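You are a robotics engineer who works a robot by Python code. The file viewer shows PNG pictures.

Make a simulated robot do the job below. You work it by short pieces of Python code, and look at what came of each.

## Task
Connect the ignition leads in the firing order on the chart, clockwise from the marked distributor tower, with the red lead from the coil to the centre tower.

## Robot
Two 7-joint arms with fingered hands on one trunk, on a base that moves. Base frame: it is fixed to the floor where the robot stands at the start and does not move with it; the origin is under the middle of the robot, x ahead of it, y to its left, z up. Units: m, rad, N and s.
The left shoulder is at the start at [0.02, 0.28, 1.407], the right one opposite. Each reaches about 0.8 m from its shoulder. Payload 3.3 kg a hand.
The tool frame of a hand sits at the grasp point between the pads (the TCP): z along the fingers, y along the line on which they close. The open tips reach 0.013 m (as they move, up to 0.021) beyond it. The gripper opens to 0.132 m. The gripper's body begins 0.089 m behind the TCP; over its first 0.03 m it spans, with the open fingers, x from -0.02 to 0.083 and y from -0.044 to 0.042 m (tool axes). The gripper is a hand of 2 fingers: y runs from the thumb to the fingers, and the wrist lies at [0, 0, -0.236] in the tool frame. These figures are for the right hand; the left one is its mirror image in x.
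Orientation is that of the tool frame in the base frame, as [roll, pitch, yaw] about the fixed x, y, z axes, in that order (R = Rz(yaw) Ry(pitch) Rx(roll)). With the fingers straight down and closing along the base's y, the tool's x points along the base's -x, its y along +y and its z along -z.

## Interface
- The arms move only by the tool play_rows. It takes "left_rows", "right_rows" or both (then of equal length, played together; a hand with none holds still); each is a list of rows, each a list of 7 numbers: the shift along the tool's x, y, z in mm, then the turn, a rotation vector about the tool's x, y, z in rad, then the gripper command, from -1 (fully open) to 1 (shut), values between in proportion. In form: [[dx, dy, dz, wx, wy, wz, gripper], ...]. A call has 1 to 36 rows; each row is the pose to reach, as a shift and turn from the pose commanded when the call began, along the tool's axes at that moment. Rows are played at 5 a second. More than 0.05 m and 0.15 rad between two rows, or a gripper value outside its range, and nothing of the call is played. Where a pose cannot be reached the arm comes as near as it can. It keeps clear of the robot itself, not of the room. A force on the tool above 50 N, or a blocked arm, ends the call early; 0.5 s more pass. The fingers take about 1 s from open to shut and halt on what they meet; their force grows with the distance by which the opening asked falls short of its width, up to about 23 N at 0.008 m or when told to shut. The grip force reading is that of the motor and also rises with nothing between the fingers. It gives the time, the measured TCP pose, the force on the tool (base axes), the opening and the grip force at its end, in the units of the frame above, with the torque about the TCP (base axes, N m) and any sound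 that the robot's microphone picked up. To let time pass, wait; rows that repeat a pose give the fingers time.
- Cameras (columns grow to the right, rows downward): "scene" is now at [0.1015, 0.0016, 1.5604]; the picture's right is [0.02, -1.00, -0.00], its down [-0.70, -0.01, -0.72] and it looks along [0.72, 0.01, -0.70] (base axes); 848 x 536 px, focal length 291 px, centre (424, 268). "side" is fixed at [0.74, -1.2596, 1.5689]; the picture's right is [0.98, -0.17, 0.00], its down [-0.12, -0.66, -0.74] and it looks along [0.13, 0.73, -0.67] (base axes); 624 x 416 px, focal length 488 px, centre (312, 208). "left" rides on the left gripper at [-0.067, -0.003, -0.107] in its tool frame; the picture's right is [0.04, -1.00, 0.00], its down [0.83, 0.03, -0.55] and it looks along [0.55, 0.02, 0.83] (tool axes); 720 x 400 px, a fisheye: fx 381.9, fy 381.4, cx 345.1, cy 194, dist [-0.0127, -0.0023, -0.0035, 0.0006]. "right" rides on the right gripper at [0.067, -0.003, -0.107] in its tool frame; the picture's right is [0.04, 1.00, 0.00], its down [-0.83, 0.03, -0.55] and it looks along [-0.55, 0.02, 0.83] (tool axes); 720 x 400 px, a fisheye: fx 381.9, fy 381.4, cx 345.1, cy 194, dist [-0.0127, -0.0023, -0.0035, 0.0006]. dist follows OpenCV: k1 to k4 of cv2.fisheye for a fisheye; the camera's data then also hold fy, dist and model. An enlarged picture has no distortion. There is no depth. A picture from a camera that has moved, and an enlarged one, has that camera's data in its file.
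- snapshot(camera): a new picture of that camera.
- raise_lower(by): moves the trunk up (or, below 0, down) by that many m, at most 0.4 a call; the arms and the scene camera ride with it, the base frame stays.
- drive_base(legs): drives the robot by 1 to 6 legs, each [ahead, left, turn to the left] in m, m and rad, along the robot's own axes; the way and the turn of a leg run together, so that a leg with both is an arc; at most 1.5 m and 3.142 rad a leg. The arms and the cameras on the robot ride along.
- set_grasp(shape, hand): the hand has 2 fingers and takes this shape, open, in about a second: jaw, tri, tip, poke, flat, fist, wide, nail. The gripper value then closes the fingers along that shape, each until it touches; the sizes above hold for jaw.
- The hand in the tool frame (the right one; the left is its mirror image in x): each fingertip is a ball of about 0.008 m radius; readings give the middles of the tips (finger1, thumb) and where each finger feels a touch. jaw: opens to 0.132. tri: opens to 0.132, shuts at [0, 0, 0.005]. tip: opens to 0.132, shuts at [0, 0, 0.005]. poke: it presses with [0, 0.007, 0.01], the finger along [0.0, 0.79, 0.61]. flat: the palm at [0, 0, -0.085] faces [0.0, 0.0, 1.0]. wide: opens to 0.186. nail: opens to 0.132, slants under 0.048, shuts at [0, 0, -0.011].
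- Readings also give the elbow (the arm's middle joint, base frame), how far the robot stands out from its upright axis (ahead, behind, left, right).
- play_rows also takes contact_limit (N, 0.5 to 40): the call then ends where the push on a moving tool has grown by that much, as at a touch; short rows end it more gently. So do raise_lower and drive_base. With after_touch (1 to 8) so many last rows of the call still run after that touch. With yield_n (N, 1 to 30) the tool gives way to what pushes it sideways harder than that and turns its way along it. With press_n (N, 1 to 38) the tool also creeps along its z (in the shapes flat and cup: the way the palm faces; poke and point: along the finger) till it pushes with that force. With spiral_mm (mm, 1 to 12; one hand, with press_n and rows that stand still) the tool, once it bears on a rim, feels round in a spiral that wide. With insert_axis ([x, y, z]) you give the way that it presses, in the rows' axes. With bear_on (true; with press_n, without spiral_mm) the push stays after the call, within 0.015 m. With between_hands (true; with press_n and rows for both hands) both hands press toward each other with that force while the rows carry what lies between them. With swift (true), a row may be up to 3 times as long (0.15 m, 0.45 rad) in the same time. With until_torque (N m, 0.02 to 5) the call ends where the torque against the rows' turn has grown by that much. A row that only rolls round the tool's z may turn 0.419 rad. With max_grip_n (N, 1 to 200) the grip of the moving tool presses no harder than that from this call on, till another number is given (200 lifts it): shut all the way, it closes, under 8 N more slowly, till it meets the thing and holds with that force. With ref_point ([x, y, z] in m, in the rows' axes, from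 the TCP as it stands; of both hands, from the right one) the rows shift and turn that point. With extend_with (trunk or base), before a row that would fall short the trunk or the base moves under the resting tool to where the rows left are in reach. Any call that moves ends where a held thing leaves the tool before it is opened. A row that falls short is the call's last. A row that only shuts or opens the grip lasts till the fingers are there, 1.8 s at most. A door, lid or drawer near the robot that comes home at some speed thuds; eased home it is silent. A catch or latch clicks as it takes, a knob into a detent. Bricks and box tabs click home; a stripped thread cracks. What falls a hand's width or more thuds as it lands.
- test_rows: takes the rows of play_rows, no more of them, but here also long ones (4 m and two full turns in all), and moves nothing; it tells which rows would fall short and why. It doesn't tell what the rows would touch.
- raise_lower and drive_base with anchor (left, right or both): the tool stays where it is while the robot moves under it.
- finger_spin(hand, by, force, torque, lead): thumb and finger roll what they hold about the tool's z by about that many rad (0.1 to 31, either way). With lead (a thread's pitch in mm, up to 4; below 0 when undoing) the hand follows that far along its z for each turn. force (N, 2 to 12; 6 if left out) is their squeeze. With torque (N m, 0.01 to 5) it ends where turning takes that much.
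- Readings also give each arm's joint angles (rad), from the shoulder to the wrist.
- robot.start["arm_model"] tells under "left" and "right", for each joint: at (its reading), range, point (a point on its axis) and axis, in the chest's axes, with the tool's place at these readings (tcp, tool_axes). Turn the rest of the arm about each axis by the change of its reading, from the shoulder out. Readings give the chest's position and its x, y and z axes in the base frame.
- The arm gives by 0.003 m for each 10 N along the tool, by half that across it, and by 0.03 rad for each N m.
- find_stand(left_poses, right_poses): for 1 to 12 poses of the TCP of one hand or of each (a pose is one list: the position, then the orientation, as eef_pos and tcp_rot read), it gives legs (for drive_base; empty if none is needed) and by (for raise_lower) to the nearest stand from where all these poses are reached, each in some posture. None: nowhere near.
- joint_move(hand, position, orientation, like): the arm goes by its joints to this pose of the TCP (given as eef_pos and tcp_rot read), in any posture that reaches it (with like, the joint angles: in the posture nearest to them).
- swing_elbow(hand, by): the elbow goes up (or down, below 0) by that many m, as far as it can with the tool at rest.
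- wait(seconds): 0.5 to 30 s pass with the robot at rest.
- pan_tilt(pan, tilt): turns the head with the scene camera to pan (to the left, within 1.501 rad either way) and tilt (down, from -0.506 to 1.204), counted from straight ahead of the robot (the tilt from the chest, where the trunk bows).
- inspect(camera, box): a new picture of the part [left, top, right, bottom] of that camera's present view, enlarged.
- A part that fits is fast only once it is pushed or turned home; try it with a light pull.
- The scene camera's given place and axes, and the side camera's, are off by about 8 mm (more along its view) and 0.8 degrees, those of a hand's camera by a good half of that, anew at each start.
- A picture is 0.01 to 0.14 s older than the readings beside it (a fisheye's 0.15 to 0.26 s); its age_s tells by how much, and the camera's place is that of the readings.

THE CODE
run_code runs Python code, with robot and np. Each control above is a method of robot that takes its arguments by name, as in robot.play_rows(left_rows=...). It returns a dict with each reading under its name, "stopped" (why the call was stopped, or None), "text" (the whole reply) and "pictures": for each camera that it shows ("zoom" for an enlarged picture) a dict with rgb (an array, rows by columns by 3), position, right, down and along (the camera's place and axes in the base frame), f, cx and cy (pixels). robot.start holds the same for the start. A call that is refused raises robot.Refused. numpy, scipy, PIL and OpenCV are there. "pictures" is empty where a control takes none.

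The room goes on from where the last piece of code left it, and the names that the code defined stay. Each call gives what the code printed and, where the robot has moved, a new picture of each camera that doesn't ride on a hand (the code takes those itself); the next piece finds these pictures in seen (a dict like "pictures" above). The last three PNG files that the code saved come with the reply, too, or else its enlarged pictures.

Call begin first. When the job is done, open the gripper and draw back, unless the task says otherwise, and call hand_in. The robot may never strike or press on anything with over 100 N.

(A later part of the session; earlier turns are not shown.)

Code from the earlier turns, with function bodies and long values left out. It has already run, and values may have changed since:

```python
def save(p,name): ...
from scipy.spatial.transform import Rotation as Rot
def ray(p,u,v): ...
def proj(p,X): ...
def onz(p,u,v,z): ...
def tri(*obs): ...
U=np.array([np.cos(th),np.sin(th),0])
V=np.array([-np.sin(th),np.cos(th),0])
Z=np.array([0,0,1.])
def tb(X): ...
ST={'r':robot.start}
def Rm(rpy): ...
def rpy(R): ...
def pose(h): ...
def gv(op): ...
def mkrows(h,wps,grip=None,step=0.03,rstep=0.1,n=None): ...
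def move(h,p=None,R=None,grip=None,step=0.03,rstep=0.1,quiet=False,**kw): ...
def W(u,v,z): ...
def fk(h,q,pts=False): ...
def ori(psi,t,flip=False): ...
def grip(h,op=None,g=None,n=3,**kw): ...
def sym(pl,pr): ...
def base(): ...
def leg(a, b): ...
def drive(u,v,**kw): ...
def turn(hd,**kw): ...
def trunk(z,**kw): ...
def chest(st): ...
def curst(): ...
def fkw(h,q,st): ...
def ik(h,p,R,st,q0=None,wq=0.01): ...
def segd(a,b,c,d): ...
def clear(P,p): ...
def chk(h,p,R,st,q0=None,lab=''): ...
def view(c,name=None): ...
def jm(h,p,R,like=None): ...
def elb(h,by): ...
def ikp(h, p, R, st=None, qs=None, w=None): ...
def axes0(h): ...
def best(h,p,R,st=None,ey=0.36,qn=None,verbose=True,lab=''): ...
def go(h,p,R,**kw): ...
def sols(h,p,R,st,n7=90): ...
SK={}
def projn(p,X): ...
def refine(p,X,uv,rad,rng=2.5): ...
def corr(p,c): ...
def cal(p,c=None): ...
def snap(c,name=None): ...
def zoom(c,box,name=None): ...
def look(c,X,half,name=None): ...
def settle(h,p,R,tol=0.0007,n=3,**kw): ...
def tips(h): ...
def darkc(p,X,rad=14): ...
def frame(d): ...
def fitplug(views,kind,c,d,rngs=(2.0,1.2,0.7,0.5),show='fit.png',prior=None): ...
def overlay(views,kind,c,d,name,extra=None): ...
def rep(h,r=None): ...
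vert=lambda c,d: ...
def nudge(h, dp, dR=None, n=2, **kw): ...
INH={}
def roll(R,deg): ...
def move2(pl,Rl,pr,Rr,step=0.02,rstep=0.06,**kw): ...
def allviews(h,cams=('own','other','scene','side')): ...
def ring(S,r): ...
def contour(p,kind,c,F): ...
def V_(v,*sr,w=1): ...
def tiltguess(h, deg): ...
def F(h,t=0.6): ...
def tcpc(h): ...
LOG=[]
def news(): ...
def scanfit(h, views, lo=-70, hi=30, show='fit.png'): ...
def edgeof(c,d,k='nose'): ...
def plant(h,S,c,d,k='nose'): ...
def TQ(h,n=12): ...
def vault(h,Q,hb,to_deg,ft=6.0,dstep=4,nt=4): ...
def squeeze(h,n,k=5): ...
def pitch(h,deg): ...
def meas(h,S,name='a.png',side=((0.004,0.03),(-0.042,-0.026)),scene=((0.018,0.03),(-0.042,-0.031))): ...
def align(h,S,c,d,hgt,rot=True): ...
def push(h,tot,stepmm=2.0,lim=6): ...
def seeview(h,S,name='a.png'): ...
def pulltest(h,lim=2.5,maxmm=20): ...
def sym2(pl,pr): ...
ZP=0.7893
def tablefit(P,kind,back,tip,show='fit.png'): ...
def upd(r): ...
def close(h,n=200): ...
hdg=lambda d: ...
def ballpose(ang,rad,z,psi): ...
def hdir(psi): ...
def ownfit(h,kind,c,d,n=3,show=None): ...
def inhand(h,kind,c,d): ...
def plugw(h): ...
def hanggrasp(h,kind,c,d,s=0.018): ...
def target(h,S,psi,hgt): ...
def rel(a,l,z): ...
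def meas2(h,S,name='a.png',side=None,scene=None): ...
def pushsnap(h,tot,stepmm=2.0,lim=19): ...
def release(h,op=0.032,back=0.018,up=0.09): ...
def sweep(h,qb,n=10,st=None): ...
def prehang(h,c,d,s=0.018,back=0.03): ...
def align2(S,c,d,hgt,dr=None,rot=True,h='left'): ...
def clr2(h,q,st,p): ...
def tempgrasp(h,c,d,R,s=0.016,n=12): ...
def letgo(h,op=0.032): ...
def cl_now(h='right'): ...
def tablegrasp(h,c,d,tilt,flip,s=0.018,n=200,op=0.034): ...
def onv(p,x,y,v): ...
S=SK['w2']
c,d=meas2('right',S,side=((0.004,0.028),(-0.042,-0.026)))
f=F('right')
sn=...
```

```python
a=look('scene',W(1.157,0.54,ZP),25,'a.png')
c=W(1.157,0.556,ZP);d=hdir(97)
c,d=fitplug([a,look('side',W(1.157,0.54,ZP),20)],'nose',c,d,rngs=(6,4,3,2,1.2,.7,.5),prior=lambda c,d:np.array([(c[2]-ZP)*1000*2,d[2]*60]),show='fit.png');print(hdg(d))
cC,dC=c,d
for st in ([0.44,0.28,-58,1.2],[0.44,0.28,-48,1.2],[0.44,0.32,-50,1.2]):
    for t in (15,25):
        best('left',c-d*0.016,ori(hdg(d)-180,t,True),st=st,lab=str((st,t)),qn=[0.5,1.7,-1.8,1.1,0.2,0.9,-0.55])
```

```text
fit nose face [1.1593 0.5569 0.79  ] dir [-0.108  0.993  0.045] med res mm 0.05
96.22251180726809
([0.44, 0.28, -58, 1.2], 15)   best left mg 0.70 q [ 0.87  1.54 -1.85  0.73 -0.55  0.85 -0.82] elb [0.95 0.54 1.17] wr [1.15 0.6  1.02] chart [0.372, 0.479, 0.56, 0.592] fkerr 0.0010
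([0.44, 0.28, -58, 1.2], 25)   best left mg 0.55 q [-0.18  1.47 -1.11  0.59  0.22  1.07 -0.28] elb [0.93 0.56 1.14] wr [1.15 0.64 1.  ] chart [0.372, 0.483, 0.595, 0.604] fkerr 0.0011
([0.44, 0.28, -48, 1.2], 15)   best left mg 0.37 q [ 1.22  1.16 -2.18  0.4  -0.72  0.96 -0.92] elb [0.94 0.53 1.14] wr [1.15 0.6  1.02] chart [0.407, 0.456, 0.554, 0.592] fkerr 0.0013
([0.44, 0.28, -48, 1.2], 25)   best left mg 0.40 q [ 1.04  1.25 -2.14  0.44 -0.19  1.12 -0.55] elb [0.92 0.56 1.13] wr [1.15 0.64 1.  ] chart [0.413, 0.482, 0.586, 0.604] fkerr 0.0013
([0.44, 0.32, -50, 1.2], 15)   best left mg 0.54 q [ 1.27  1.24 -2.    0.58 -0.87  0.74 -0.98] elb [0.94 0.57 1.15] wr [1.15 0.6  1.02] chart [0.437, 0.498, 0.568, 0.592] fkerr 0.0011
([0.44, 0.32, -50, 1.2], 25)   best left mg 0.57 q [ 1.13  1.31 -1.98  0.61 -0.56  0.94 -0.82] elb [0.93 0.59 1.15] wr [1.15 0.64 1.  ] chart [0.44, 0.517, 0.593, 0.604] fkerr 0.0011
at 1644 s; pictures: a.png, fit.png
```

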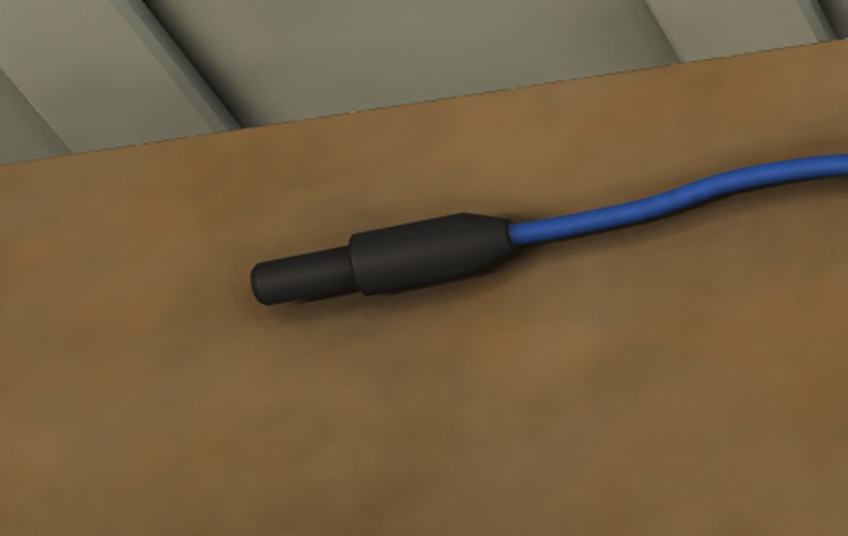

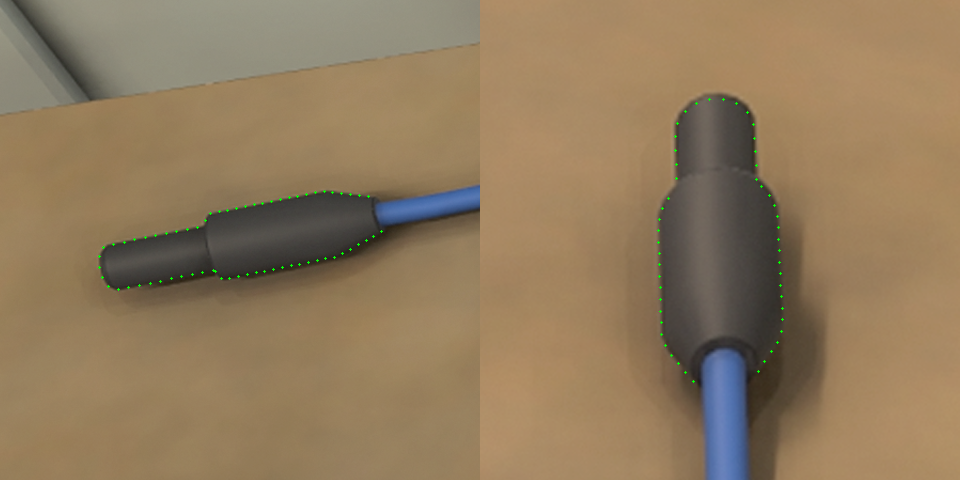

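```python
move2(rel(0.46,0.29,1.20),ori(-25,26,True),rel(0.44,-0.26,1.27),ori(20,55,False));news()
drive(0.30,0.17);drive(0.30,0.31);turn(-57);drive(0.44,0.31)
upd(robot.pan_tilt(pan=0.8,tilt=0.85))
RB=ori(-84,22,True)
move('left',W(1.10,0.45,1.10),RB,contact_limit=6);news()
trunk(1.2);rep('left');rep('right')
move('left',W(1.158,0.548,0.84),RB,step=0.02,contact_limit=4);news()
F('left',1.0);Pc=snap('left','a.png')
```

```text
left t 1647.4 tb [0.9122 0.4523 1.1998] z_t [ 0.4  -0.19 -0.9 ] F [-1.   0.1  0. ] op 0.0294 gf 0.0 elb [0.647 0.65  1.514] q [ 2.22  0.85 -2.21  1.97 -0.92  0.05  0.67] STOP: None
right t 1647.4 tb [ 0.89   -0.0974  1.2719] z_t [ 0.77  0.28 -0.58] F [0.3 0.1 0.5] op 0.0276 gf 0.1 elb [ 0.59  -0.376  1.447] q [ 1.94  1.2  -1.68  2.46 -1.01 -0.48  0.82] STOP: None
base [ 0.295   0.1726 -0.5991] stop None
base [ 0.2981  0.3052 -0.5418] stop None
base [  0.3006   0.3068 -56.6344] stop None
base [  0.4373   0.309  -56.8063] stop None
left t 1674.6 tb [1.0994 0.4496 1.0999] z_t [ 0.04 -0.37 -0.93] F [-0.1 -0.3  0.4] op 0.0294 gf 0.1 elb [0.897 0.646 1.398] q [ 1.58  1.84 -1.63  1.49 -1.24  0.28 -0.78] STOP: None
chest [0.5272, 0.1069, 1.2043] stop None
left t 1677.6 tb [1.1001 0.4492 0.9018] z_t [ 0.04 -0.37 -0.93] F [-0.1 -0.5 -0.7] op 0.0294 gf 0.0 elb [0.898 0.635 1.259] q [ 0.82  1.92 -1.26  1.59 -0.81  0.47 -0.59] STOP: None
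right t 1677.6 tb [ 0.4601 -0.202   1.0749] z_t [ 0.65 -0.49 -0.57] F [-0.7 -0.5 -0.2] op 0.0276 gf 0.0 elb [ 0.082 -0.123  1.192] q [ 1.42  1.14 -0.96  2.49 -1.32 -0.47  0.86] STOP: None
left t 1683.2 tb [1.1593 0.5484 0.8395] z_t [ 0.04 -0.38 -0.93] F [0.2 0.6 0.1] op 0.0294 gf 0.1 elb [0.937 0.595 1.201] q [ 0.61  1.64 -1.39  0.85 -0.66  0.88 -0.89] STOP: None
at 1684 s; pictures: scene, side, a.png
```

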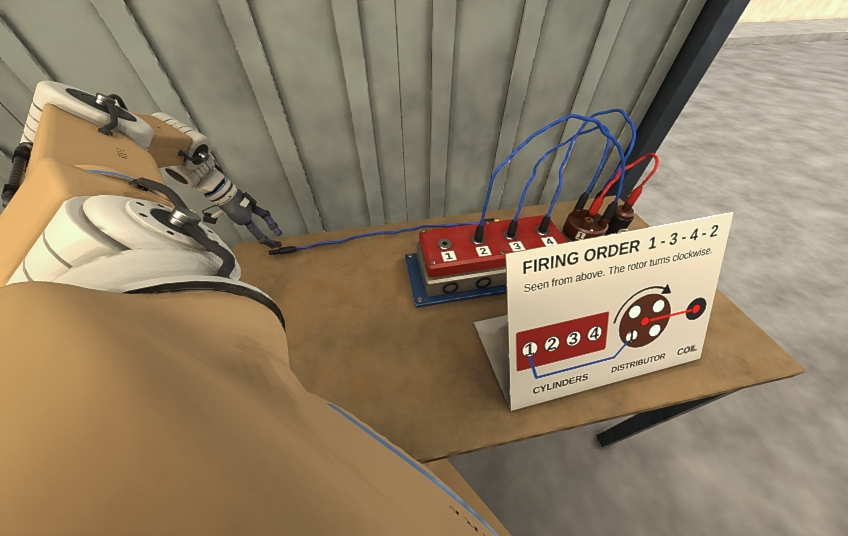

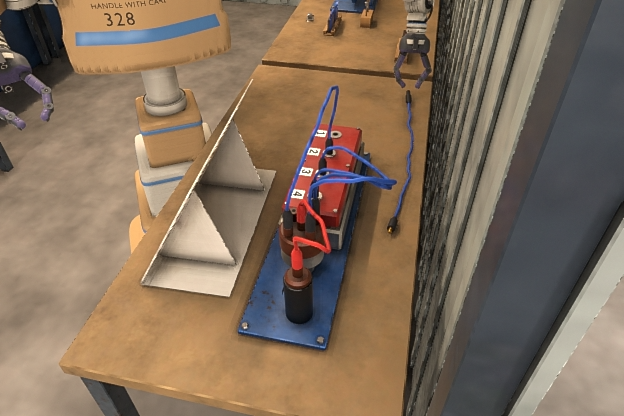

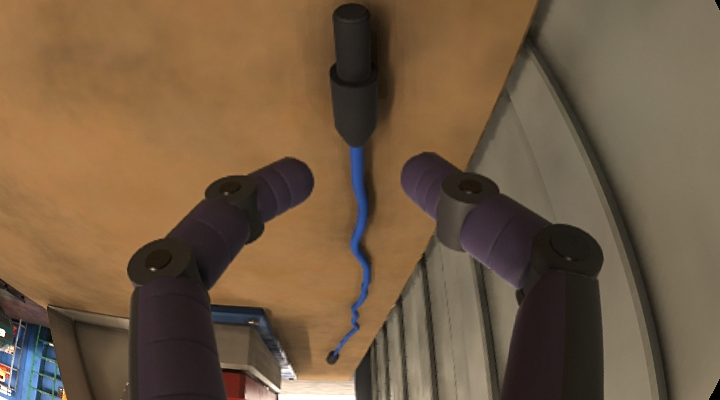

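```python
c,d=fitplug([Pc],'nose',cC,dC*[1,1,0]/np.linalg.norm(dC[:2]),rngs=(4,3,2,1.2,.7,.5),prior=lambda c,d:np.array([(c[2]-ZP)*1000*2,d[2]*60]),show='fit.png');print(hdg(d))
tempgrasp('left',c,d,ori(hdg(d)-180,24,True))
nudge('left',Z*0.02,n=3)
move('left',W(1.04,0.53,0.812),ori(-92,24,True),step=0.015,rstep=0.05,contact_limit=4);news()
move('left',W(1.085,0.54,0.806),ori(-99,24,True),step=0.015,rstep=0.05,contact_limit=4);news()
r=nudge('left',-Z*0.015,n=7,contact_limit=2);print(r['stopped'])
letgo('left');nudge('left',Z*0.05,n=4);F('left',1.5);rep('left');news()
Pc=snap('left','a.png')
```

```text
fit nose face [1.1591 0.5553 0.7893] dir [-0.116  0.993  0.004] med res mm 0.09
96.64269144631297
stop contact None err [ 0.641  -1.9164 -2.5681]
   NEWS (1689.8, "stopped in row 9 (left hand): the force on the tool changed by as much as was asked; the commanded pose now lies on the row's line, as far along as the tool got")
left t 1692.4 tb [1.1597 0.5438 0.7965] z_t [ 0.05 -0.4  -0.91] F [-0.  -0.2 -0.6] op 0.0191 gf 11.5 elb [0.94  0.589 1.173] q [ 0.62  1.56 -1.72  0.82 -0.12  0.92 -0.5 ] STOP: None
   >> left_mean force: [0.02, -0.09, 0.08]
   touch [[0.0004, 0.0085, 0.0035], [0.0005, -0.0099, 0.0033]] tips [[-0.0002, 0.0142, 0.0043], [0.0002, -0.0157, 0.0023]]
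left t 1698.7 tb [1.0389 0.5304 0.809 ] z_t [-0.02 -0.41 -0.91] F [ 0.5 -1.   0.3] op 0.0191 gf 12.3 elb [0.903 0.635 1.254] q [ 0.67  1.91 -1.82  1.56 -0.1   0.56 -0.68] STOP: None
left t 1701.1 tb [1.0866 0.5385 0.8082] z_t [-0.05 -0.41 -0.91] F [ 0.5 -0.2  0.2] op 0.0191 gf 12.0 elb [0.922 0.615 1.224] q [ 0.6   1.77 -1.7   1.23 -0.17  0.8  -0.8 ] STOP: None
stopped in row 7 (left hand): the force on the tool changed by as much as was asked; the commanded pose now lies on the row's line, as far along as the tool got
left t 1708.4 tb [1.0848 0.5391 0.8447] z_t [-0.06 -0.41 -0.91] F [0.3 0.1 0.3] op 0.0317 gf 0.1 elb [0.914 0.621 1.252] q [ 0.54  1.87 -1.56  1.32 -0.27  0.81 -0.83] STOP: None
   >> left_mean force: [-0.27, 0.04, -0.04]
   NEWS (1703.3, "stopped in row 7 (left hand): the force on the tool changed by as much as was asked; the commanded pose now lies on the row's line, as far along as the tool got")
at 1708 s; pictures: scene, side, fit.png, a.png
```

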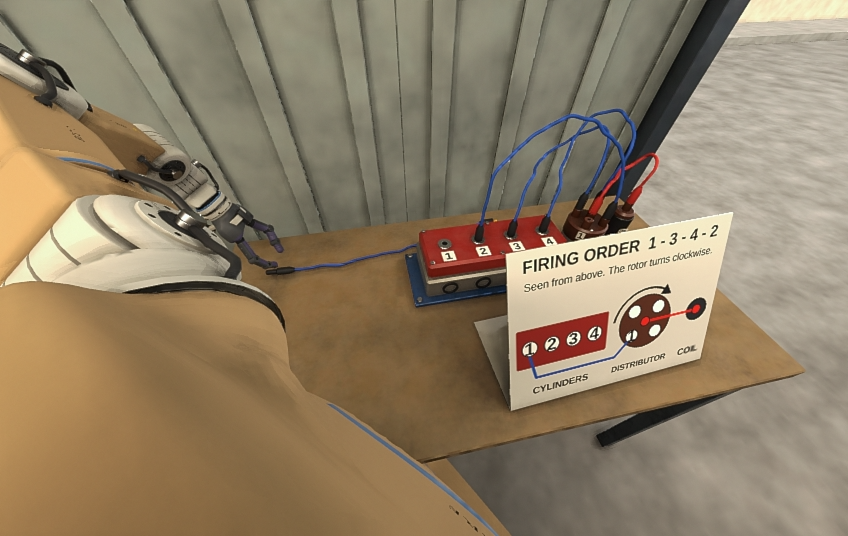

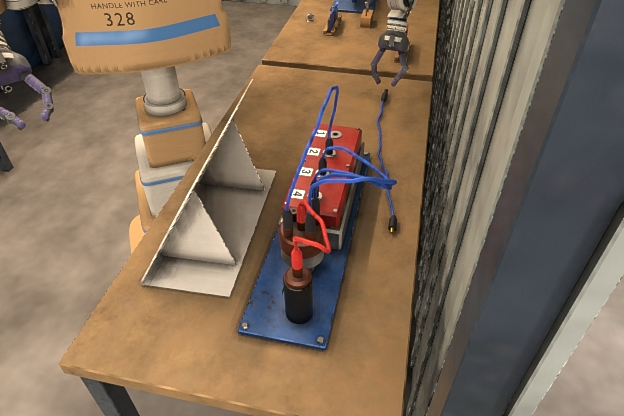

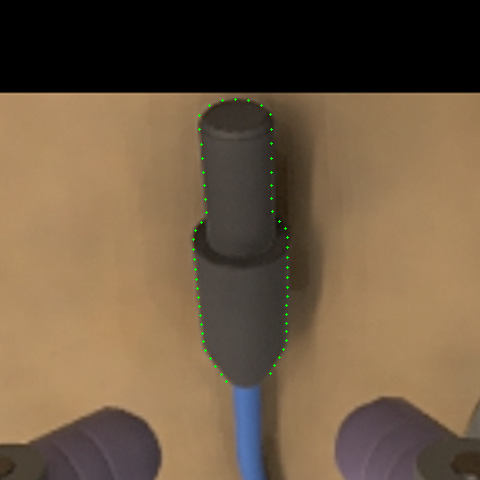

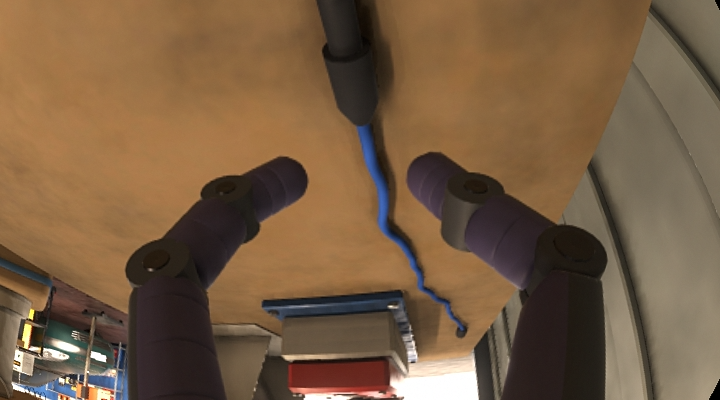

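```python
bk=onz(Pc,363,124,ZP);fc=onz(Pc,346,52,ZP);d=(fc-bk)/np.linalg.norm(fc-bk);cC=bk+d*0.0415;dC=d;print(tb(cC),hdg(d))
move('left',W(1.05,0.42,1.02),ori(-75,30,True),contact_limit=6);news()
trunk(1.38)
drive(0.28,0.29)
b0=base();move('left',rel(0.42,0.42,1.22),ori(b0[2]-20,33,True));news()
turn(64);drive(0.385,0.405)
upd(robot.pan_tilt(pan=-0.6,tilt=0.8))
b0=base();pl=rel(0.42,0.30,1.17);Rl=ori(b0[2]-30,35,True)
ql=best('left',pl,Rl,qn=[1.5,0.8,-1.3,2.0,-1.2,-0.3,0.5]);sweep('left',ql,n=4)
PB=cC-dC*0.0185;RB=ori(hdg(dC),55,True)
pr=PB-RB[:,2]*0.0045+Z*(0.045+curst()[3]-1.235)
so=[s for s in sols('right',pr,RB,curst()) if s[0][6]>1.5];qr=max(so,key=lambda s:s[1])[0];print(qr.round(2));sweep('right',qr,n=5)
```

```text
[1.085  0.5479 0.7893] 89.51078011239817
left t 1717.4 tb [1.0495 0.4187 1.0204] z_t [ 0.13 -0.48 -0.87] F [-0.2  0.2 -0.1] op 0.0317 gf 0.0 elb [0.823 0.657 1.349] q [ 0.72  2.33 -1.1   2.02 -0.54  0.53 -0.13] STOP: None
chest [0.5261, 0.1112, 1.3812] stop None
base [  0.2803   0.2932 -56.8636] stop None
left t 1724.0 tb [0.8617 0.1705 1.2208] z_t [ 0.12 -0.52 -0.84] F [0.1 0.2 0.3] op 0.0317 gf 0.0 elb [0.769 0.524 1.515] q [-0.14  2.06  0.12  2.07 -0.73  0.19  0.45] STOP: None
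base [ 0.2833  0.2941 64.6608] stop None
base [ 0.3868  0.4013 64.5462] stop None
   best left mg 0.29 q [ 2.02  1.21 -1.93  2.23 -0.99 -0.12  0.48] elb [-0.04  0.76  1.43] wr [0.18 0.83 1.36] chart [0.875, 1.054, 1.021, 0.962] fkerr 0.0009
0.0 tcp [0.19 0.96 1.22] elb [-0.07  0.69  1.51] wr [0.1  0.87 1.42] chart [0.875, 1.128, 1.119, 1.07]
0.2 tcp [0.15 0.95 1.2 ] elb [-0.11  0.66  1.45] wr [0.04 0.85 1.38] chart [0.875, 1.141, 1.127, 1.079]
0.5 tcp [0.2  0.93 1.17] elb [-0.11  0.68  1.39] wr [0.07 0.84 1.34] chart [0.875, 1.117, 1.092, 1.027]
0.8 tcp [0.27 0.91 1.16] elb [-0.08  0.73  1.38] wr [0.14 0.84 1.34] chart [0.875, 1.082, 1.048, 0.971]
1.0 tcp [0.3  0.91 1.17] elb [-0.04  0.76  1.43] wr [0.18 0.83 1.36] chart [0.875, 1.054, 1.021, 0.962]
[-0.01  1.15 -0.18  1.   -0.65  0.56  2.21]
0.0 tcp [0.81 0.69 1.25] elb [0.94 0.33 1.35] wr [0.79 0.5  1.39] chart [0.395, 0.41, 0.53, 0.53]
0.2 tcp [0.82 0.69 1.19] elb [0.93 0.32 1.32] wr [0.85 0.53 1.36] chart [0.37, 0.375, 0.535, 0.535]
0.4 tcp [0.86 0.7  1.14] elb [0.93 0.3  1.29] wr [0.92 0.53 1.31] chart [0.34, 0.341, 0.513, 0.519]
0.6 tcp [0.92 0.68 1.09] elb [0.92 0.27 1.27] wr [0.98 0.5  1.24] chart [0.309, 0.309, 0.468, 0.481]
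0.8 tcp [1.   0.62 1.03] elb [0.91 0.24 1.26] wr [1.04 0.44 1.17] chart [0.283, 0.283, 0.409, 0.425]
1.0 tcp [1.08 0.53 0.98] elb [0.9  0.21 1.26] wr [1.08 0.33 1.12] chart [0.264, 0.264, 0.346, 0.362]
at 1733 s; pictures: scene, side
```

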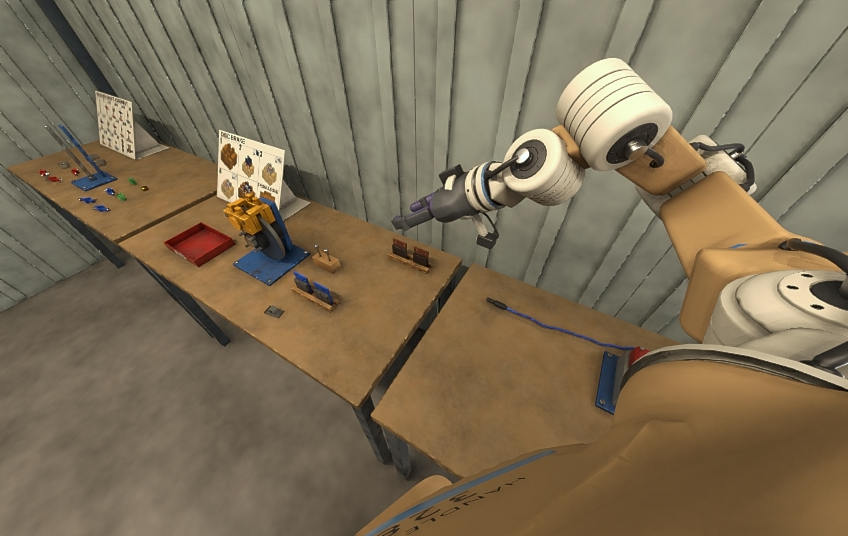

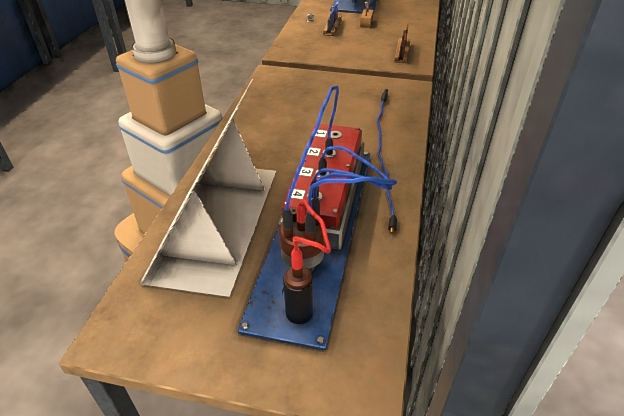

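```python
jm('left',pl,Rl,ql);jm('right',pr,RB,qr);news()
qq=ST['r']['right_joint angles'];assert qq[6]>1.2 and 0.6<qq[1]<1.6
elb('right',0.03)
trunk(1.29);print(cl_now())
trunk(1.24);rep('right');print(cl_now())
move('right',PB-RB[:,2]*0.0045+Z*0.045,RB,step=0.015,contact_limit=4);news();print(cl_now())
F('right',1.0);Pc=snap('right','a.png')
```

```text
left t 1736.6 tb [0.296  0.9083 1.1691] z_t [ 0.48  0.32 -0.82] F [-0.6  0.5 -0.4] op 0.0317 gf 0.0 elb [-0.043  0.766  1.417] q [ 1.92  1.22 -1.81  2.22 -1.03 -0.13  0.48] STOP: None
right t 1739.1 tb [1.0853 0.5246 0.9818] z_t [ 0.    0.82 -0.57] F [-0.2  0.3 -0.3] op 0.0277 gf 0.1 elb [0.896 0.216 1.253] q [ 0.03  1.13 -0.16  0.96 -0.71  0.55  2.16] STOP: None
right t 1740.1 tb [1.0854 0.5252 0.9819] z_t [ 0.    0.82 -0.58] F [ 0.3 -0.6  0. ] op 0.0277 gf 0.0 elb [0.907 0.209 1.278] q [ 0.06  1.26 -0.55  1.06 -0.28  0.64  2.51] STOP: None
chest [0.515, 0.2189, 1.2888] stop None
[0.19, 0.19, 0.323, 0.353]
chest [0.5163, 0.2184, 1.2399] stop None
right t 1742.9 tb [1.0845 0.5264 0.8438] z_t [ 0.    0.82 -0.57] F [ 0.7 -0.1 -0.5] op 0.0277 gf 0.0 elb [0.893 0.231 1.095] q [ 0.11  1.02  0.1   0.82 -1.04  0.39  1.86] STOP: None
[0.164, 0.164, 0.322, 0.357]
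right t 1743.7 tb [1.084  0.5235 0.8373] z_t [ 0.01  0.82 -0.57] F [-0.1  0.6  0.1] op 0.0277 gf 0.1 elb [0.891 0.235 1.09 ] q [ 0.12  1.02  0.09  0.81 -1.03  0.4   1.86] STOP: None
[0.164, 0.164, 0.321, 0.356]
at 1745 s; pictures: scene, side, a.png
```

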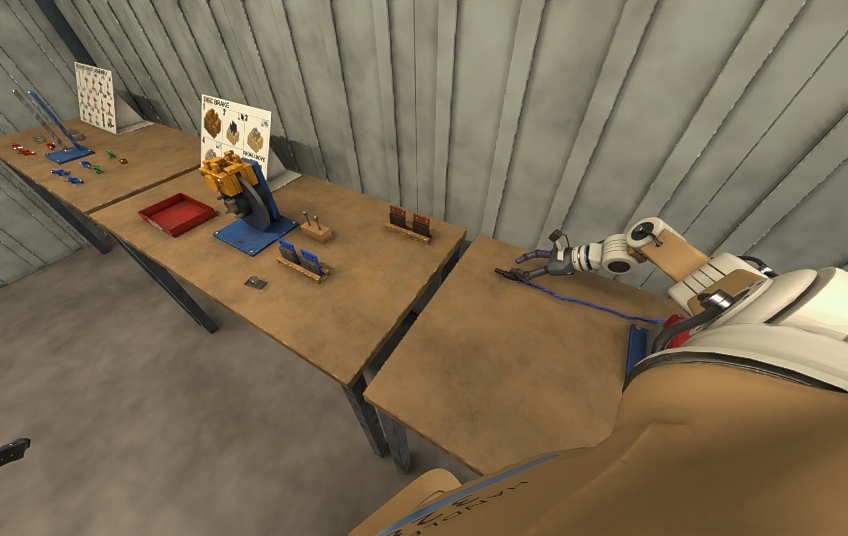

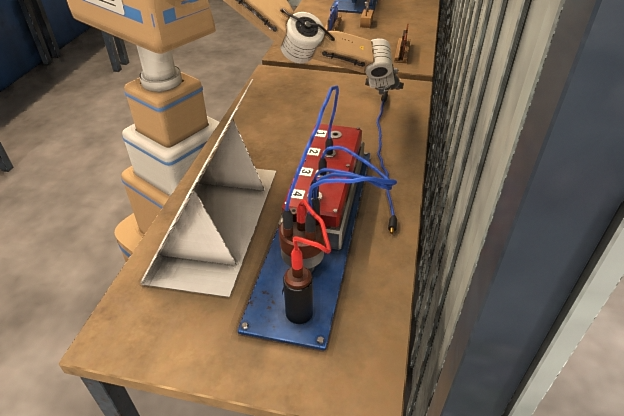

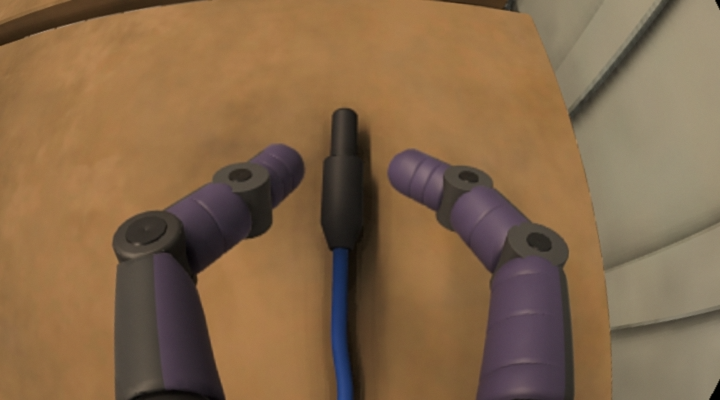

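```python
def tablegrasp(h,c,d,tilt,flip,s=0.018,n=200,op=0.034):
    psi=np.degrees(np.arctan2(d@V,d@U));R=ori(psi,tilt,flip);P=c-d*s;P[2]=ZP;T=P-R[:,2]*0.0045
    grip(h,op)
    move(h,T+Z*0.02,R,step=0.015,rstep=0.06,quiet=True);upd(robot.wait(seconds=0.5))
    e=T+Z*0.02-np.mean([tcpc(h),pose(h)[0]],0);Rr=pose(h)[1];nudge(h,e,Rot.from_matrix(R@Rr.T).as_rotvec());upd(robot.wait(seconds=0.5))
    r=nudge(h,-Z*0.024,n=10,contact_limit=2.5);F(h);e=T-tcpc(h);print('stop',r['stopped'] and 'contact',ST['r'].get(h+'_touch'),'err',tb(e)*1000)
    if e[2]<-0.004: raise Exception('too high')
    for i in range(3):
        if not ST['r'].get(h+'_touch'): break
        nudge(h,Z*0.001,n=2);F(h)
    close(h,n)
    LOG.clear();return R
c,d=tablefit(Pc,'nose',(341,247),(345,109))
Rg=tablegrasp('right',c,d,56,True,s=0.0185,n=200,op=0.033)
INH['right']=('nose',np.array([10.2,-1.5,19])/1000,np.array([0.559,0,0.829]))
a=snap('right');c,d=plugw('right')
c,d=fitplug([a],'nose',c,d,rngs=(4,3,2,1.2,.7,.5),prior=lambda c_,d_:np.array([(c_[2]-ZP)*1000*0.3,d_[2]*30]),show='a.png');inhand('right','nose',c,d);print(cl_now())
```

```text
len 0.0712610903925027
fit nose face [1.0845 0.5517 0.7893] dir [ 0.018  1.    -0.   ] med res mm 0.06
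heading 88.948348659048
stop contact None err [ 0.7157  0.2768 -1.2227]
right t 1753.8 tb [1.0831 0.5297 0.7921] z_t [ 0.01  0.83 -0.56] F [0.5 0.1 0.3] op 0.0196 gf 23.1 elb [0.895 0.275 1.084] q [ 0.36  0.97 -0.33  0.5  -0.89  0.64  1.81] STOP: None
   >> right_mean force: [0.16, -0.12, -0.1]
   touch [[0.0007, 0.008, 0.0029], [0.0006, -0.0097, 0.0038]] tips [[-0.0003, 0.0127, 0.0035], [-0.0004, -0.0143, 0.0039]]
fit nose face [1.082  0.5507 0.794 ] dir [-0.001  1.     0.028] med res mm 0.07
in hand right nose [12.8 -1.7 17.2] [ 0.584 -0.019  0.812] b 35.7
[0.198, 0.2, 0.331, 0.368]
at 1754 s; pictures: scene, side, fit.png, a.png
```

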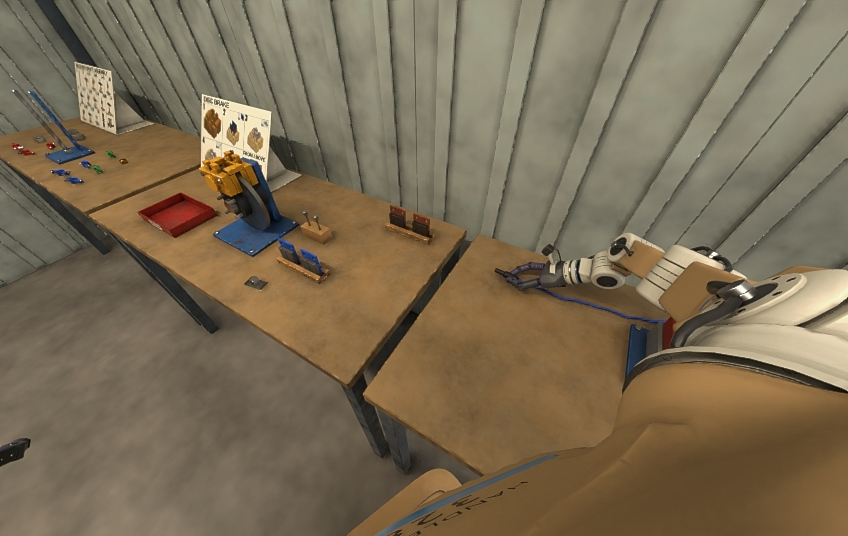

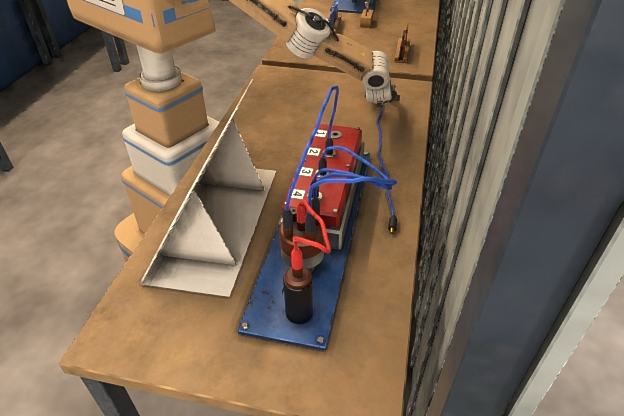

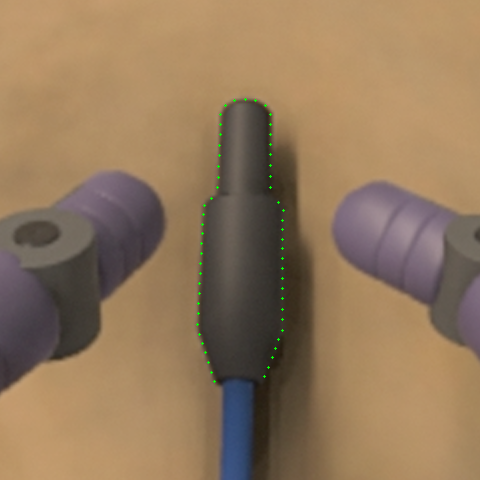

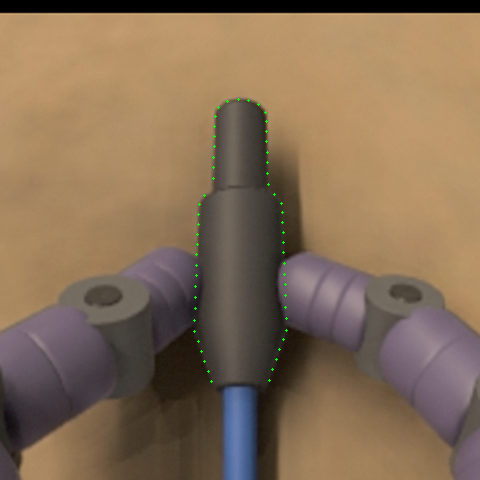

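```python
nudge('right',W(0.012,0,0.025),n=4)
trunk(1.40);print(cl_now())
move('right',W(1.10,0.57,1.16),ori(80,85,True),step=0.02,rstep=0.06,contact_limit=5);news();print(cl_now())
move('right',W(1.07,0.59,1.31),ori(80,112,True),step=0.02,rstep=0.06,contact_limit=5);news();print(cl_now())
```

```text
chest [0.5146, 0.2189, 1.4008] stop None
[0.307, 0.307, 0.368, 0.37]
right t 1765.6 tb [1.0995 0.5708 1.1594] z_t [ 0.17  0.98 -0.09] F [-0.   0.1 -0.6] op 0.0195 gf 22.8 elb [0.845 0.24  1.19 ] q [ 0.06  0.7   0.85  1.17 -1.2   0.22  1.88] STOP: None
[0.214, 0.214, 0.331, 0.37]
right t 1772.2 tb [1.0706 0.5892 1.3097] z_t [0.16 0.91 0.38] F [-0.6  0.2 -0.5] op 0.0195 gf 23.2 elb [0.817 0.29  1.16 ] q [ 0.21  0.49  1.    1.46 -1.17  0.32  2.02] STOP: None
[0.231, 0.231, 0.338, 0.397]
at 1772 s; pictures: scene, side
```

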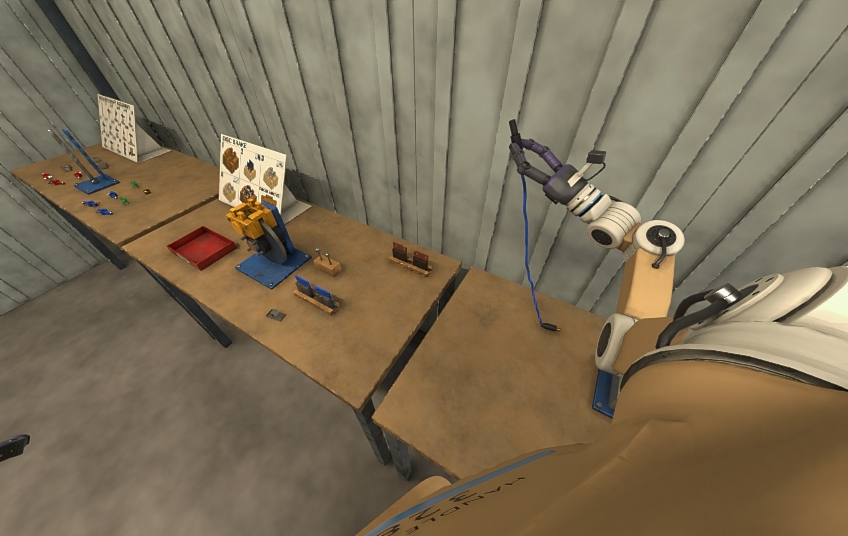

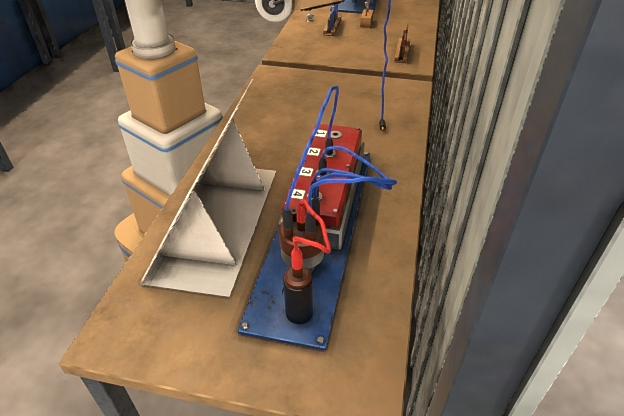

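```python
move('right',W(0.95,0.56,1.355),ori(75,120,True),step=0.02,rstep=0.06,contact_limit=5);news()
turn(32,anchor='right');drive(0.29,0.46,anchor='right');rep('right');news()
move('right',W(0.80,0.52,1.365),ori(60,122,True),step=0.02,rstep=0.06,contact_limit=5);news()
elb('right',0.05);print(cl_now())
turn(12,anchor='right');news()
if ST['r']['right_joint angles'][1]<0.2: elb('right',0.04)
turn(0,anchor='right');rep('right');rep('left');news()
assert abs(base()[2])<3
upd(robot.pan_tilt(pan=0.0,tilt=0.85))
move('right',W(0.77,0.47,1.385),ori(52,122,True),step=0.008,quiet=True)
move('right',W(0.77,0.47,1.42),None,step=0.002,quiet=True)
move('right',W(0.77,0.47,1.55),None,step=0.008);news()
RL=ori(-40,30,True);PH=W(0.755,0.455,0.96)
move('left',PH-hdir(-40)*0.075+Z*0.02,RL,contact_limit=6);news()
upd(robot.wait(seconds=5))
a=snap('left','a.png');b=look('side',PH,35,'b.png');c_=look('scene',PH,50,'c.png')
```

```text
right t 1778.2 tb [0.9504 0.5606 1.3567] z_t [0.22 0.84 0.5 ] F [ 0.3 -0.1 -0.8] op 0.0195 gf 23.1 elb [0.699 0.32  1.114] q [ 0.11  0.04  1.19  2.17 -1.15  0.23  2.24] STOP: None
base [ 0.3864  0.4032 31.6584] stop None
base [ 0.286   0.4559 32.0595] stop None
right t 1786.1 tb [0.9507 0.5624 1.3562] z_t [0.22 0.84 0.49] F [-0.7 -0.7 -0.5] op 0.0195 gf 23.2 elb [0.676 0.279 1.216] q [ 0.76  0.23  0.43  0.99 -1.17  0.31  1.71] STOP: None
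right t 1793.3 tb [0.799  0.519  1.3658] z_t [0.43 0.73 0.53] F [-0.5  0.4 -0.4] op 0.0195 gf 23.3 elb [0.504 0.228 1.112] q [ 0.03  0.09  0.2   2.17 -0.52  0.07  2.02] STOP: None
right t 1794.5 tb [0.7998 0.5195 1.3655] z_t [0.42 0.73 0.53] F [ 0.6  0.5 -1. ] op 0.0194 gf 23.1 elb [0.574 0.122 1.158] q [ 0.06  0.6  -0.33  2.17  0.21  0.09  2.16] STOP: None
[0.274, 0.267, 0.301, 0.341]
base [ 0.2912  0.4547 12.4643] stop None
base [0.2879 0.4566 0.1457] stop None
right t 1800.2 tb [0.7989 0.5231 1.3639] z_t [0.43 0.73 0.53] F [-1.1  0.8 -0.3] op 0.0194 gf 22.8 elb [0.503 0.175 1.179] q [ 0.64  0.08 -0.72  1.48 -0.12  0.32  2.17] STOP: None
left t 1800.2 tb [0.7093 0.7574 1.1903] z_t [ 0.5  -0.29 -0.82] F [ 0.1 -0.1  0.3] op 0.0317 gf 0.0 elb [0.45  0.992 1.358] q [ 1.14  1.12 -0.77  2.2  -1.46 -0.19  0.43] STOP: None
right t 1812.0 tb [0.769  0.4723 1.5511] z_t [0.52 0.67 0.53] F [-0.6 -0.6 -0.9] op 0.0194 gf 23.1 elb [0.543 0.157 1.224] q [ 0.86  0.12 -0.55  1.95 -0.19 -0.33  2.38] STOP: None
left t 1825.6 tb [0.6969 0.5042 0.9806] z_t [ 0.39 -0.32 -0.86] F [ 0.2  0.1 -0.2] op 0.0317 gf 0.1 elb [0.549 0.813 1.252] q [ 1.02  0.35 -1.46  1.7  -0.95 -0.76  0.25] STOP: None
at 1831 s; pictures: scene, side, a.png, b.png, c.png
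```

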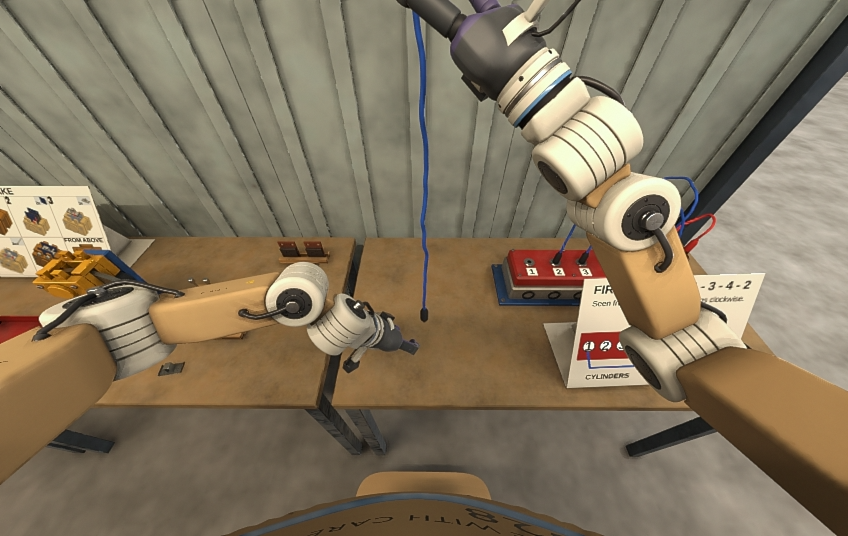

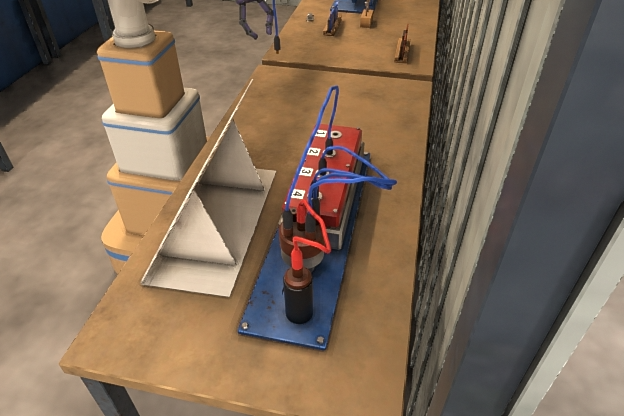

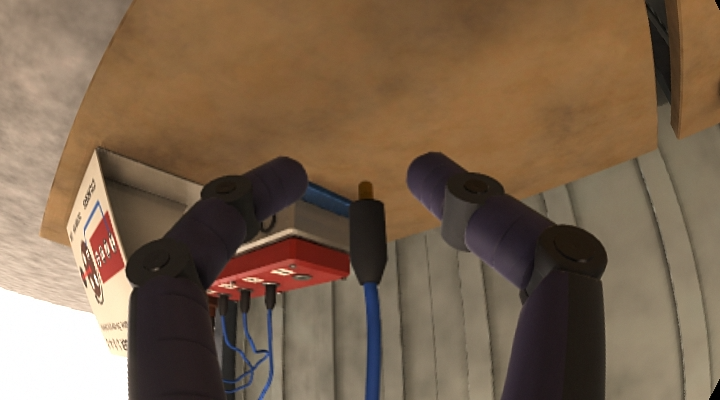

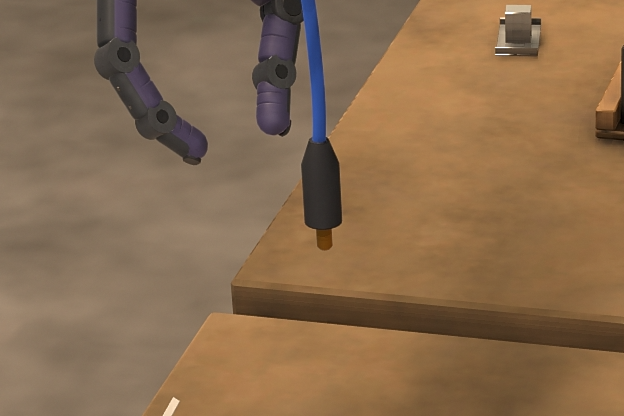

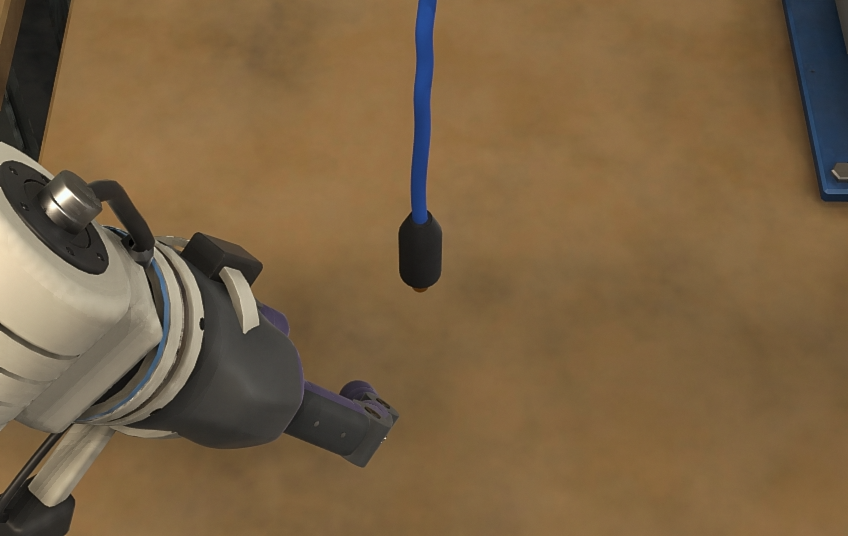

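```python
T,res=tri((a,366,182),(b,325,248),(c_,420,288));print(tb(T),res)
c,d=fitplug([a,b,c_],'pin',T+Z*0.013,-Z,rngs=(4,3,2,1.2,.7,.5),show=None)
c,d=ownfit('left','pin',c,d,n=4,show=None)
prehang('left',c,d,0.019)
c,d=hanggrasp('left','pin',c,d,s=0.019)
print(tb(tcpc('right')-tcpc('left')))
S=SK['FL']
for psi in (-25,-35):
  pL,RLc=target('left',S,psi,-0.018);pLh,_=target('left',S,psi,0.13)
  for st in ([0.45,-0.165,-8,1.39],[0.45,-0.165,-15,1.39]):
    print(psi,st);best('left',pL,RLc,st=st,lab='L low');best('left',pLh,RLc,st=st,lab='L high')
    best('right',W(0.985,-0.195,1.515),ori(40,122,True),st=st,lab='R low')
```

```text
[0.7603 0.4579 0.9372] [0.6, 0.5, 0.9]
fit pin face [0.7603 0.4576 0.9515] dir [-0.001 -0.003 -1.   ] med res mm 0.14
  spread mm [0.1 0.2 0.1] dir [-0.001 -0.001 -1.   ]
  spread mm [0.  0.1 0. ] dir [-0.005  0.002 -1.   ]
offset [-1.0274 -0.6808  0.3292]
  spread mm [0. 0. 0.] dir [-0.004  0.001 -1.   ]
offset [-0.3537 -0.1381  0.2897]
left t 1849.9 tb [0.7576 0.4613 0.9752] z_t [ 0.38 -0.32 -0.87] F [-0.5 -0.9  0.3] op 0.0208 gf 23.1 elb [0.566 0.751 1.261] q [ 1.07  0.15 -1.45  1.3  -0.86 -0.62  0.08] STOP: None
   >> left_mean force: [-0.14, 0.03, -0.13]
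   touch [[-0.0005, 0.0087, 0.0034], [-0.0002, -0.0106, 0.0034]] tips [[0.0008, 0.0129, 0.0033], [-0.0004, -0.0169, 0.0032]]
23.2 [[-0.0003, 0.0075, 0.003], [-0.0004, -0.0095, 0.0028]]
  spread mm [0. 0. 0.] dir [-0.05  -0.013 -0.999]
in hand left pin [-9.9 -0.6 18.3] [-0.526  0.042  0.85 ] b 31.7
[0.0105 0.0111 0.5747]
-25 [0.45, -0.165, -8, 1.39]
L low   best left mg 0.46 q [ 0.96  0.06 -1.27  1.06 -0.73 -0.86  0.05] elb [0.75 0.07 1.23] wr [ 0.86 -0.15  1.15] chart [0.21, 0.166, 0.123, 0.086] fkerr 0.0012
L high   best left mg 0.42 q [ 1.71  0.02 -1.93  1.38 -1.02 -0.3   1.05] elb [0.8  0.05 1.42] wr [ 0.86 -0.15  1.3 ] chart [0.391, 0.335, 0.269, 0.158] fkerr 0.0013
R low   best right mg 0.55 q [ 1.09  0.2  -1.    1.67  0.26 -0.22  2.45] elb [ 0.69 -0.52  1.27] wr [ 0.83 -0.32  1.39] chart [0.339, 0.312, 0.32, 0.36] fkerr 0.0004
-25 [0.45, -0.165, -15, 1.39]
L low   best left mg 0.64 q [ 0.94  0.23 -1.28  1.26 -0.82 -0.92  0.25] elb [0.79 0.08 1.23] wr [ 0.86 -0.15  1.15] chart [0.199, 0.171, 0.123, 0.086] fkerr 0.0012
L high   best left mg 0.43 q [ 1.77  0.17 -1.99  1.58 -1.04 -0.35  1.22] elb [0.83 0.05 1.43] wr [ 0.86 -0.15  1.3 ] chart [0.398, 0.337, 0.269, 0.158] fkerr 0.0013
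R low   best right mg 0.46 q [ 1.15  0.06 -1.07  1.5   0.26 -0.11  2.51] elb [ 0.66 -0.51  1.28] wr [ 0.83 -0.32  1.39] chart [0.356, 0.321, 0.324, 0.36] fkerr 0.0004
-35 [0.45, -0.165, -8, 1.39]
L low   best left mg 0.52 q [ 1.02  0.12 -1.37  1.08 -0.74 -0.69 -0.02] elb [0.76 0.08 1.24] wr [ 0.87 -0.13  1.15] chart [0.218, 0.173, 0.126, 0.092] fkerr 0.0013
L high   best left mg 0.52 q [ 1.69  0.11 -1.9   1.43 -0.93 -0.28  0.82] elb [0.8  0.08 1.41] wr [ 0.87 -0.13  1.3 ] chart [0.385, 0.334, 0.27, 0.159] fkerr 0.0013
R low   best right mg 0.55 q [ 1.09  0.2  -1.    1.67  0.26 -0.22  2.45] elb [ 0.69 -0.52  1.27] wr [ 0.83 -0.32  1.39] chart [0.339, 0.312, 0.32, 0.36] fkerr 0.0004
-35 [0.45, -0.165, -15, 1.39]
L low   best left mg 0.68 q [ 0.98  0.3  -1.34  1.3  -0.78 -0.78  0.12] elb [0.79 0.1  1.23] wr [ 0.87 -0.13  1.15] chart [0.206, 0.175, 0.126, 0.092] fkerr 0.0012
L high   best left mg 0.54 q [ 1.76  0.26 -2.    1.63 -0.92 -0.33  0.98] elb [0.83 0.07 1.43] wr [ 0.87 -0.13  1.3 ] chart [0.396, 0.336, 0.27, 0.159] fkerr 0.0013
R low   best right mg 0.46 q [ 1.15  0.06 -1.07  1.5   0.26 -0.11  2.51] elb [ 0.66 -0.51  1.28] wr [ 0.83 -0.32  1.39] chart [0.356, 0.321, 0.324, 0.36] fkerr 0.0004
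at 1851 s; pictures: scene, side, fit.png
```

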